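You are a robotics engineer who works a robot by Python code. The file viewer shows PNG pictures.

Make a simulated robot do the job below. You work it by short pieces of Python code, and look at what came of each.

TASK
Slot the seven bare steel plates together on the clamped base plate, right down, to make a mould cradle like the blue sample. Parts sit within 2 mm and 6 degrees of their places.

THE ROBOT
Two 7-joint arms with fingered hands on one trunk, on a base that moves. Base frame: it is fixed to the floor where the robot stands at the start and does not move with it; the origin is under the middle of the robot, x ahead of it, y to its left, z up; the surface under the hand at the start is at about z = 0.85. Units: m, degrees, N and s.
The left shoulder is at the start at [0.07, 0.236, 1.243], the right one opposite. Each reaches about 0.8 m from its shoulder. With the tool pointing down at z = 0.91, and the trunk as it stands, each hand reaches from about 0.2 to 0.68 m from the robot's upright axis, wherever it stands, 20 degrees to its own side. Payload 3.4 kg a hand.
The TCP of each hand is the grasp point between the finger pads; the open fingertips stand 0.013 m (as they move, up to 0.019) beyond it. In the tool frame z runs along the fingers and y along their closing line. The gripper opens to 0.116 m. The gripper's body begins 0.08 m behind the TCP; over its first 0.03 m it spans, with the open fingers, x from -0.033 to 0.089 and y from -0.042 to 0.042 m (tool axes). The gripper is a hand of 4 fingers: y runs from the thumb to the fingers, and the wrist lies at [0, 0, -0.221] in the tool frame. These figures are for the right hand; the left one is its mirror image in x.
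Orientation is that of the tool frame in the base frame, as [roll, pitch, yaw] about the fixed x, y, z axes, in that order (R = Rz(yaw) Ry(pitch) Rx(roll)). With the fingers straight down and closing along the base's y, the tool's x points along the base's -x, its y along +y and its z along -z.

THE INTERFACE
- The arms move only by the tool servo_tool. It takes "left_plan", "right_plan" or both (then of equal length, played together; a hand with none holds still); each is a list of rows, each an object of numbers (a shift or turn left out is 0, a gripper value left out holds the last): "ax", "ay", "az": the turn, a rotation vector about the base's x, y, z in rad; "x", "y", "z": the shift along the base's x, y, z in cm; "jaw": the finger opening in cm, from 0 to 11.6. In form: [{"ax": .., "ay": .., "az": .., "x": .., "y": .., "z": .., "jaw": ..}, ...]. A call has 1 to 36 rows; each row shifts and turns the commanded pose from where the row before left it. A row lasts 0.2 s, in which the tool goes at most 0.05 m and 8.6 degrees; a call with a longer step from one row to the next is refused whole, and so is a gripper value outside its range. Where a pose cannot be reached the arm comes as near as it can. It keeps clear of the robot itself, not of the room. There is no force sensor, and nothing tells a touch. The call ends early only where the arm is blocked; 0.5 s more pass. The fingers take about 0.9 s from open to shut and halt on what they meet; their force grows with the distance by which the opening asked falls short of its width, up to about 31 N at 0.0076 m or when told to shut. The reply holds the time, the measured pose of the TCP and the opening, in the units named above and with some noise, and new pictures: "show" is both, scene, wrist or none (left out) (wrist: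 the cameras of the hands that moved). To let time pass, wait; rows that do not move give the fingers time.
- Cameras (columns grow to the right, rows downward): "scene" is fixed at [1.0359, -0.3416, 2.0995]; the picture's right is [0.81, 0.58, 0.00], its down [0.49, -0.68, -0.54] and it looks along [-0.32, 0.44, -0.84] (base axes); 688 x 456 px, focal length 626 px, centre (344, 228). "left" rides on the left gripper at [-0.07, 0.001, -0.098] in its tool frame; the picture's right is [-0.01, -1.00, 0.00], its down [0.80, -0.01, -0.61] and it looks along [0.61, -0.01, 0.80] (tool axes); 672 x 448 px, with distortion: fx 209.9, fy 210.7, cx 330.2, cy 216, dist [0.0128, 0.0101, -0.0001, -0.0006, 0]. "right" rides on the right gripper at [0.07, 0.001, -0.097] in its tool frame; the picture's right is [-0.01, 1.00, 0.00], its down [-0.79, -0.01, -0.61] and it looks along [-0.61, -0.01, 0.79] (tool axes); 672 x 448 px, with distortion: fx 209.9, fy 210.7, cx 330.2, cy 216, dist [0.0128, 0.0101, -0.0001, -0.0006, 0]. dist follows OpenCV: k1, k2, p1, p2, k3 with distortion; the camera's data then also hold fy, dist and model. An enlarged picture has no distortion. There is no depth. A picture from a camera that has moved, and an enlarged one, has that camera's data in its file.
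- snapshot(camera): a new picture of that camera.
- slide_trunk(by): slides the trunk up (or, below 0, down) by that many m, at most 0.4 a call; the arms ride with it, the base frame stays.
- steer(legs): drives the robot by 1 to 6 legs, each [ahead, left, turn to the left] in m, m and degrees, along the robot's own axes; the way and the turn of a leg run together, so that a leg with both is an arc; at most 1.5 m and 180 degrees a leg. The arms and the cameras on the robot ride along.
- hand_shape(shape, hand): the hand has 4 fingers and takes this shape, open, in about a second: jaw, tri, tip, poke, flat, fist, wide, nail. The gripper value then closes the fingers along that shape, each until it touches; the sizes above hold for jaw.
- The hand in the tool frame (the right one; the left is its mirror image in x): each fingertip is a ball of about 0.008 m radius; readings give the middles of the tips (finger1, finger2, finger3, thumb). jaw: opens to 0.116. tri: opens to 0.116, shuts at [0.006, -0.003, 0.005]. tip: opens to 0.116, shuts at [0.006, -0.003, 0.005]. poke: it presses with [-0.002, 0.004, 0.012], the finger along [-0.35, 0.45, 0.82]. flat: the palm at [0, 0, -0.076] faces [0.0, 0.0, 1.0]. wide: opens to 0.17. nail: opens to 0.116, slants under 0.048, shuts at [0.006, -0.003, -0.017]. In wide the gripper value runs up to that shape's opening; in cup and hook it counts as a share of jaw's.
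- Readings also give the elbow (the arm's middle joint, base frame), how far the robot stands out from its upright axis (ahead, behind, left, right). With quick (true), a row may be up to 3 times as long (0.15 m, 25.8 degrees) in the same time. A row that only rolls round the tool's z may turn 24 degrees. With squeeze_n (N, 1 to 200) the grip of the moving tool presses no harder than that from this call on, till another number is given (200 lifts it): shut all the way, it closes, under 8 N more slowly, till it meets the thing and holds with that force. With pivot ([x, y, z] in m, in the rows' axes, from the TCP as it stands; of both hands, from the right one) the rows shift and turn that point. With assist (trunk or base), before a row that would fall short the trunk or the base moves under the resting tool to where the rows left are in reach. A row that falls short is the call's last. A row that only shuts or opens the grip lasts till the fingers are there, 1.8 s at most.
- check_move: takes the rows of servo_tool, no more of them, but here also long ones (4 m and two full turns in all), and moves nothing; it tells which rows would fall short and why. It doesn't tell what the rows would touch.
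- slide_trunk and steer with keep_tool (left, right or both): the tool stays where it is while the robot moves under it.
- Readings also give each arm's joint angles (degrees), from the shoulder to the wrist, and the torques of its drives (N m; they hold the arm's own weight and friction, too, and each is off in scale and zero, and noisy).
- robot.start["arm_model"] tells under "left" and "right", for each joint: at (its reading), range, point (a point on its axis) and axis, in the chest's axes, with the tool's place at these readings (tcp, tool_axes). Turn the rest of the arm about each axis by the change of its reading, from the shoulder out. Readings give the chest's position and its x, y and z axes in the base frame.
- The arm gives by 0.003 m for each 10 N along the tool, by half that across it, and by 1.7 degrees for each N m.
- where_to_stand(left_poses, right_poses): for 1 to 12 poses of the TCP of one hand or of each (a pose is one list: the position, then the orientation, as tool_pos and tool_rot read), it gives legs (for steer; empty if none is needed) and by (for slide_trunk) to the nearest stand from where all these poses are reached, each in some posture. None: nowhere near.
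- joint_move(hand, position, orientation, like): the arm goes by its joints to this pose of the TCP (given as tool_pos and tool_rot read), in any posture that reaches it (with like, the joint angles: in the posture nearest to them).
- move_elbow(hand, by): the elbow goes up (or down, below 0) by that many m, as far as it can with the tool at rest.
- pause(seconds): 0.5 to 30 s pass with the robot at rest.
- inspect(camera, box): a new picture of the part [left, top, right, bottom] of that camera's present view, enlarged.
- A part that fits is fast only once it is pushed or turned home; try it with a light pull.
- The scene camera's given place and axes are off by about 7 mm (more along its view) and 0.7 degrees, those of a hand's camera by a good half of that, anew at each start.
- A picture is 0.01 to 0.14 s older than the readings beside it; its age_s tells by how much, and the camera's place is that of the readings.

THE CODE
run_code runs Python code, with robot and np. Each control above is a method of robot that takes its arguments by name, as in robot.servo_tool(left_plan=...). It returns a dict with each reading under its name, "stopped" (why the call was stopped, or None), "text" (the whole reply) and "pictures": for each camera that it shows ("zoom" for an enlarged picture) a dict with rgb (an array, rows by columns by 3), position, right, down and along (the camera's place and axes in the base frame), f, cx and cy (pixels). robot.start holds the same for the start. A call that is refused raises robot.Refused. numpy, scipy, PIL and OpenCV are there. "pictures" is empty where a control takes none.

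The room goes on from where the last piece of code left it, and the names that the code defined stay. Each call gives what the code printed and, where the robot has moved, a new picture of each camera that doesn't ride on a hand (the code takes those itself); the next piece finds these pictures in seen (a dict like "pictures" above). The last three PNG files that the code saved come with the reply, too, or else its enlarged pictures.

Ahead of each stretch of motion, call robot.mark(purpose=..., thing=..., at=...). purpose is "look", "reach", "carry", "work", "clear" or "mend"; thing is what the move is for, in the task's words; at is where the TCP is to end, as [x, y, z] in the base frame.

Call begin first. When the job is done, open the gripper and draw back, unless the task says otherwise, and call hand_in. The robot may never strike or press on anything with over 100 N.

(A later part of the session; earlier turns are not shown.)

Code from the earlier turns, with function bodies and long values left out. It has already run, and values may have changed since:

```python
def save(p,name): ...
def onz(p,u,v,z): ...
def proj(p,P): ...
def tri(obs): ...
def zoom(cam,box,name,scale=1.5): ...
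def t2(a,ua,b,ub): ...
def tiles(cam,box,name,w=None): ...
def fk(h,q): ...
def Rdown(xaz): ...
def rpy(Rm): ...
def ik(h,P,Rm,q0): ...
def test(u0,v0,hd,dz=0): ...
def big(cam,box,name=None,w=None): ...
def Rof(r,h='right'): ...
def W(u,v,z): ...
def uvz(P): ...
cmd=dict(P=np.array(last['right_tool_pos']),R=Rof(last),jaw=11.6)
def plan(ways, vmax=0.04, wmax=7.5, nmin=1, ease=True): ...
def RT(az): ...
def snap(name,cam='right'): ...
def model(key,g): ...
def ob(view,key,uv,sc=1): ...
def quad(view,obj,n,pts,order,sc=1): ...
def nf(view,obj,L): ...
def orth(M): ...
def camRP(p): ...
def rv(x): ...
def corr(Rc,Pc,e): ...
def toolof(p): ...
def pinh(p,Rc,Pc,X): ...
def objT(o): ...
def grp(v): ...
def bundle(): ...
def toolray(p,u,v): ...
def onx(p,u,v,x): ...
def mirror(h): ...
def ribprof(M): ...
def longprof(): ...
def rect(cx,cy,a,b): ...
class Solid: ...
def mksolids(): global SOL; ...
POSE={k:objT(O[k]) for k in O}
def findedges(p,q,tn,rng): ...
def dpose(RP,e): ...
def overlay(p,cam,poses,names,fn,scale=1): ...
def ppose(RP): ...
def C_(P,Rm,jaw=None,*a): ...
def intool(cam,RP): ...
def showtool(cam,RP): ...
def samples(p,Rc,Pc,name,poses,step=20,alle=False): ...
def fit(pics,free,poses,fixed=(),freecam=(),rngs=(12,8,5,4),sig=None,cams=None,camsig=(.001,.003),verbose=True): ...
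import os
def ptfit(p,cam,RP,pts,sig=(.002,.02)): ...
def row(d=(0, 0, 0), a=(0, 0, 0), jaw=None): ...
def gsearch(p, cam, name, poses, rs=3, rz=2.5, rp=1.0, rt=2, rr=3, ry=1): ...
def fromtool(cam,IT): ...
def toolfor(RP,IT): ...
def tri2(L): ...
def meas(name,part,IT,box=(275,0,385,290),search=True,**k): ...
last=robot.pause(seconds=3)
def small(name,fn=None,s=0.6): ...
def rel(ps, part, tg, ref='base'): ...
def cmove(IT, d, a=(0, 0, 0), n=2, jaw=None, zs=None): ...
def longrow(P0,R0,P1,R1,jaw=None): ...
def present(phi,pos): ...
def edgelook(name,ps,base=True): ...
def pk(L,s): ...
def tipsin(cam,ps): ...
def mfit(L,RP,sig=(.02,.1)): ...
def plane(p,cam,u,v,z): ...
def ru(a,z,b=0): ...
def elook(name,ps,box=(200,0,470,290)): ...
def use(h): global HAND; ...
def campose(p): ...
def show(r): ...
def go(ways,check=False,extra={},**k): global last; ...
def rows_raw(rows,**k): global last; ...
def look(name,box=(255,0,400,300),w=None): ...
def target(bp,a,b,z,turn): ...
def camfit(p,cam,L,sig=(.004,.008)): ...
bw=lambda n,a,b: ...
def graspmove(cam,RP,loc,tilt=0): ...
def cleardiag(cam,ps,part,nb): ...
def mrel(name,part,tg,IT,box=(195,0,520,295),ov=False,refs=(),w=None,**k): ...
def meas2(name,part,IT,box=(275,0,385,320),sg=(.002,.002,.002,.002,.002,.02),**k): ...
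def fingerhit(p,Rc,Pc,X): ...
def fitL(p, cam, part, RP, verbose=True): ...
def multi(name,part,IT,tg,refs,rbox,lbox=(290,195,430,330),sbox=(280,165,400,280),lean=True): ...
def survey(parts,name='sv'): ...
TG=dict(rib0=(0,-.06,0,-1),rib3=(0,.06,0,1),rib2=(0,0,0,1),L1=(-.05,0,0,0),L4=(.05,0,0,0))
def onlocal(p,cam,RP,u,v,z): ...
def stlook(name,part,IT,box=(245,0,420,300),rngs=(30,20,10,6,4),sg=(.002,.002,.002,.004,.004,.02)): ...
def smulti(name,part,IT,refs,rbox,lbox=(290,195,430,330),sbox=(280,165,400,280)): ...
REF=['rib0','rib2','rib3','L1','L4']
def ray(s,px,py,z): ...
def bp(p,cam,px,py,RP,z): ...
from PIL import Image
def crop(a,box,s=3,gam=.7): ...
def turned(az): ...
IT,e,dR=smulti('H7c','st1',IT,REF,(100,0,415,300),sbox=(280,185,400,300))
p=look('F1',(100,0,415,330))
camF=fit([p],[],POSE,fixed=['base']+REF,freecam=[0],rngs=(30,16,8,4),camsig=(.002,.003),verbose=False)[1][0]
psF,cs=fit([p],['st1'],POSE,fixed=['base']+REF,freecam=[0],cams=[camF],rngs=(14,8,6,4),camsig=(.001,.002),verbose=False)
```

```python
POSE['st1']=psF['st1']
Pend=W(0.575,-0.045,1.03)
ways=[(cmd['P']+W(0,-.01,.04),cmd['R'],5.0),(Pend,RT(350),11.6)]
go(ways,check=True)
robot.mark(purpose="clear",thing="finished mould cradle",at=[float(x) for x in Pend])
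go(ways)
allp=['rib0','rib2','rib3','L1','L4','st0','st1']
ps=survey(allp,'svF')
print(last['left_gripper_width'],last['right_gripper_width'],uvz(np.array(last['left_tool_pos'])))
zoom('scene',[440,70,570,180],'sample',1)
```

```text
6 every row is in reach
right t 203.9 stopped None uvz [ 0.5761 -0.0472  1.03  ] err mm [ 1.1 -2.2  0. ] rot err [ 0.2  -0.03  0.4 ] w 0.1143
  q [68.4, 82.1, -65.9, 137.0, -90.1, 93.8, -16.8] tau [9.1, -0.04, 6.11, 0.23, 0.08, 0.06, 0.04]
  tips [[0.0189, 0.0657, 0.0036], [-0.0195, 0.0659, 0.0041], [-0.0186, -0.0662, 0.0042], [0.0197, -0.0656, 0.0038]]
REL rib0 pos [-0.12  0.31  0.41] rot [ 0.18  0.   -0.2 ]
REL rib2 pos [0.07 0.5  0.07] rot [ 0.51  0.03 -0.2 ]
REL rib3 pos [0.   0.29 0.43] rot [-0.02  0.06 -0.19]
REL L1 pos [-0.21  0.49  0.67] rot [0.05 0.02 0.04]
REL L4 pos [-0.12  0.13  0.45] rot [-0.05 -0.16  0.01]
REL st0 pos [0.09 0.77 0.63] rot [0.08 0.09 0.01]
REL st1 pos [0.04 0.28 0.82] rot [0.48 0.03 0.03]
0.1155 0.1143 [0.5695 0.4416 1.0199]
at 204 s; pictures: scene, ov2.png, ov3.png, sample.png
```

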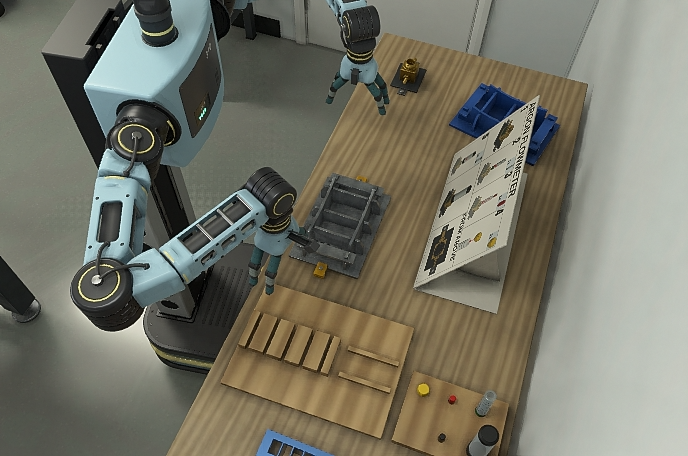

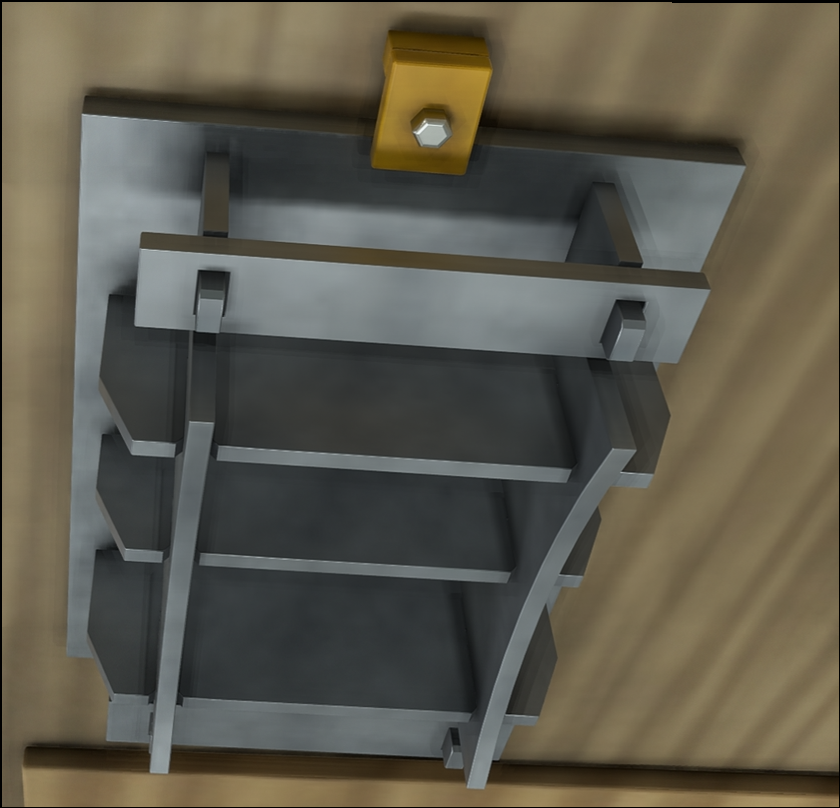

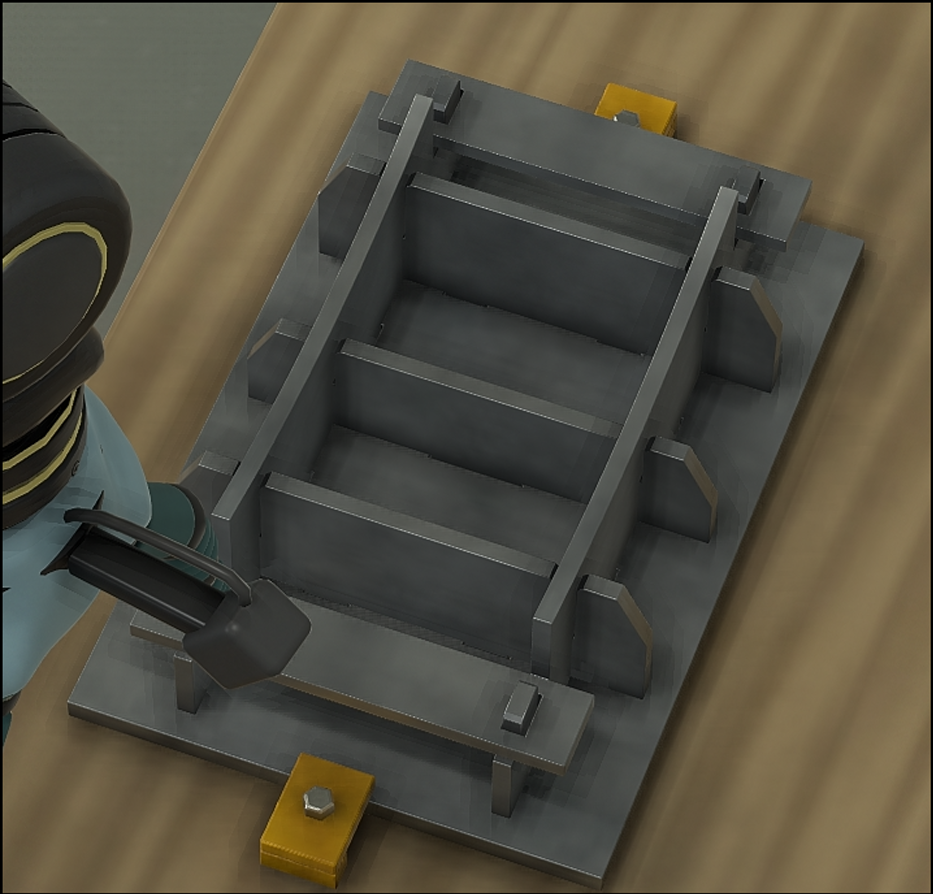

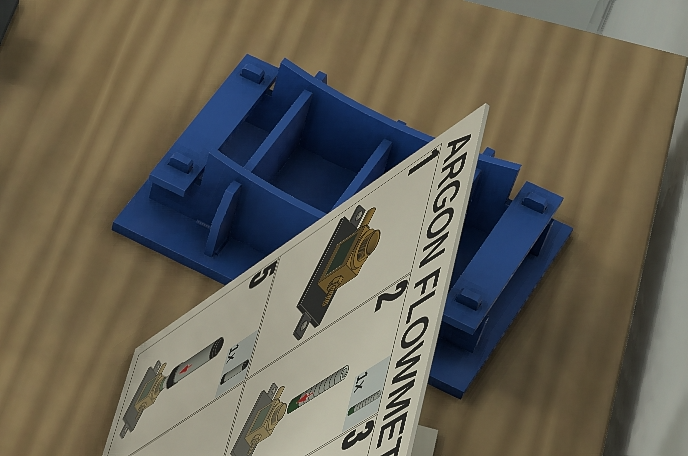

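```python
a=robot.start['pictures']['scene']['rgb'];b=robot.snapshot(camera='scene')['pictures']['scene']['rgb']
Image.fromarray(np.hstack([a,b])).save('cmp.png')
r=robot.snapshot(camera='right')['pictures']['right']['rgb'];Image.fromarray(r).save('rfull.png')
zoom('right',[95,110,285,237],'rz',2)
```

```text
at 204 s; pictures: cmp.png, rfull.png, rz.png
```

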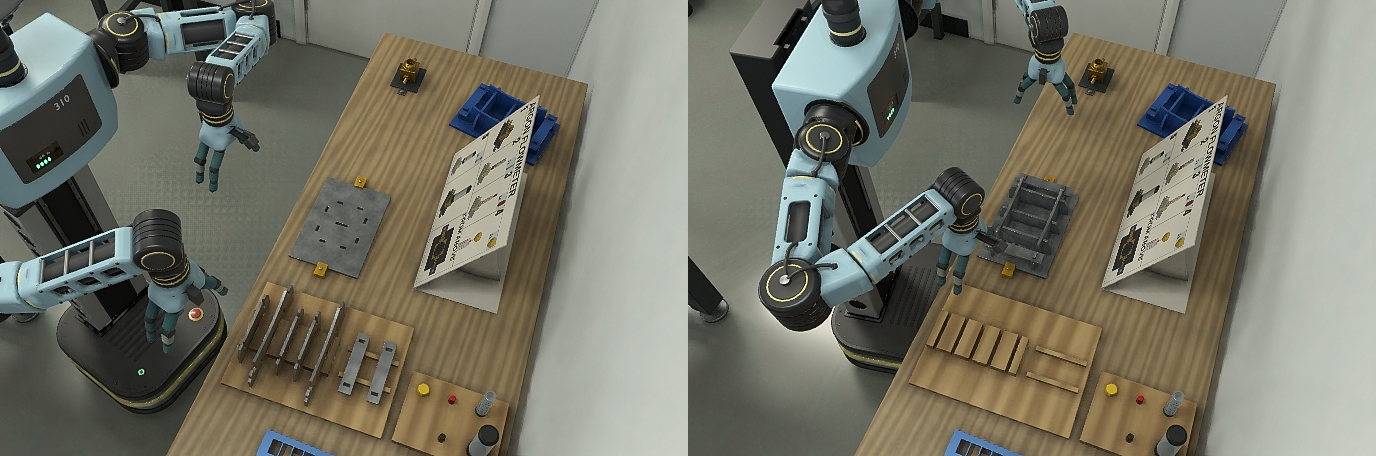

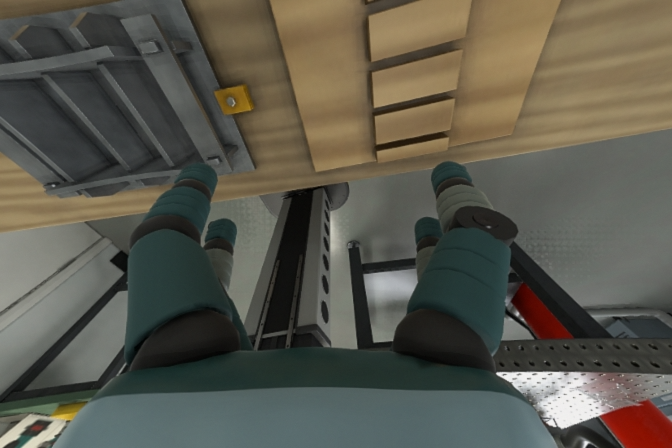

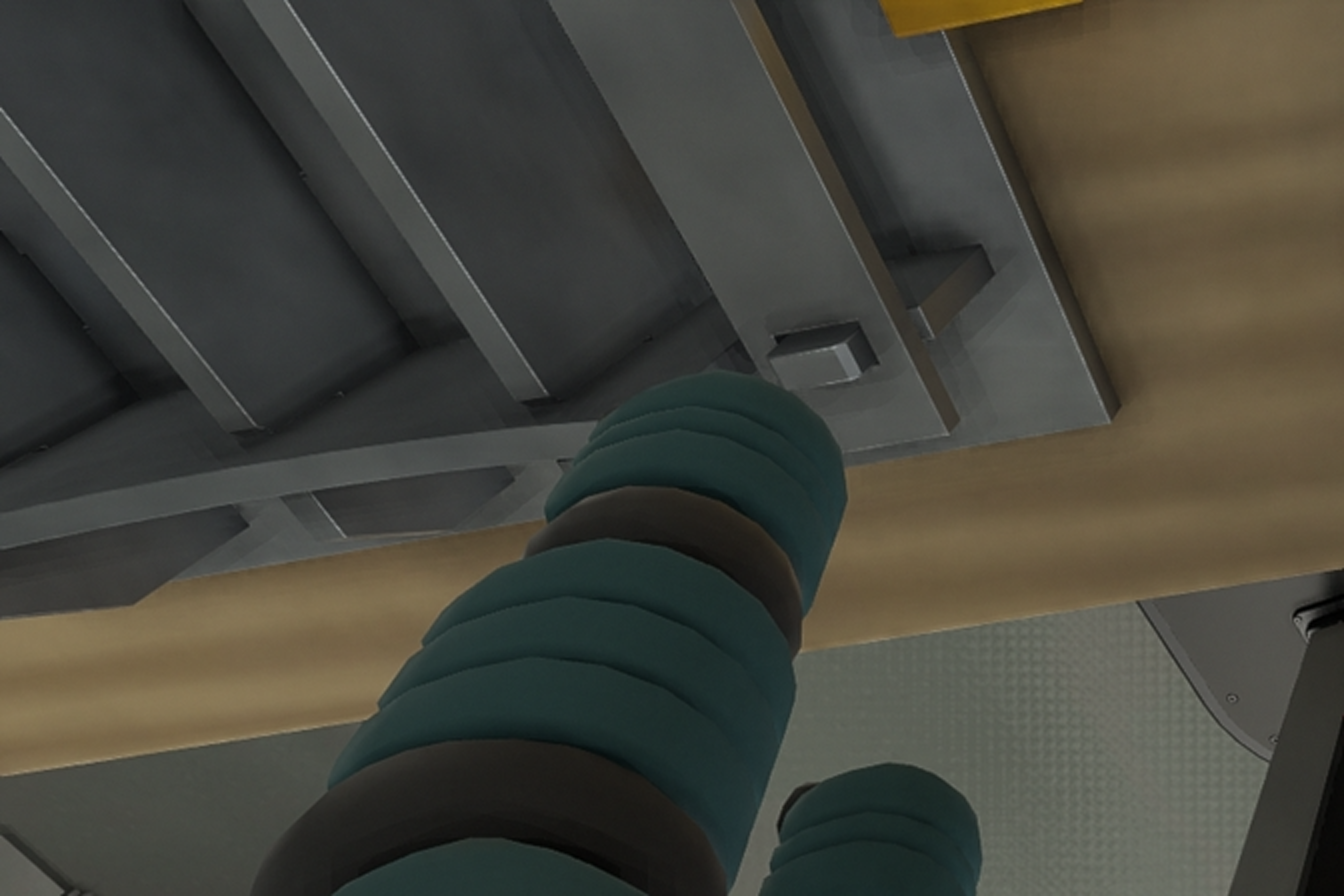

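Request:
hand_in()

```text
Handed in.
```

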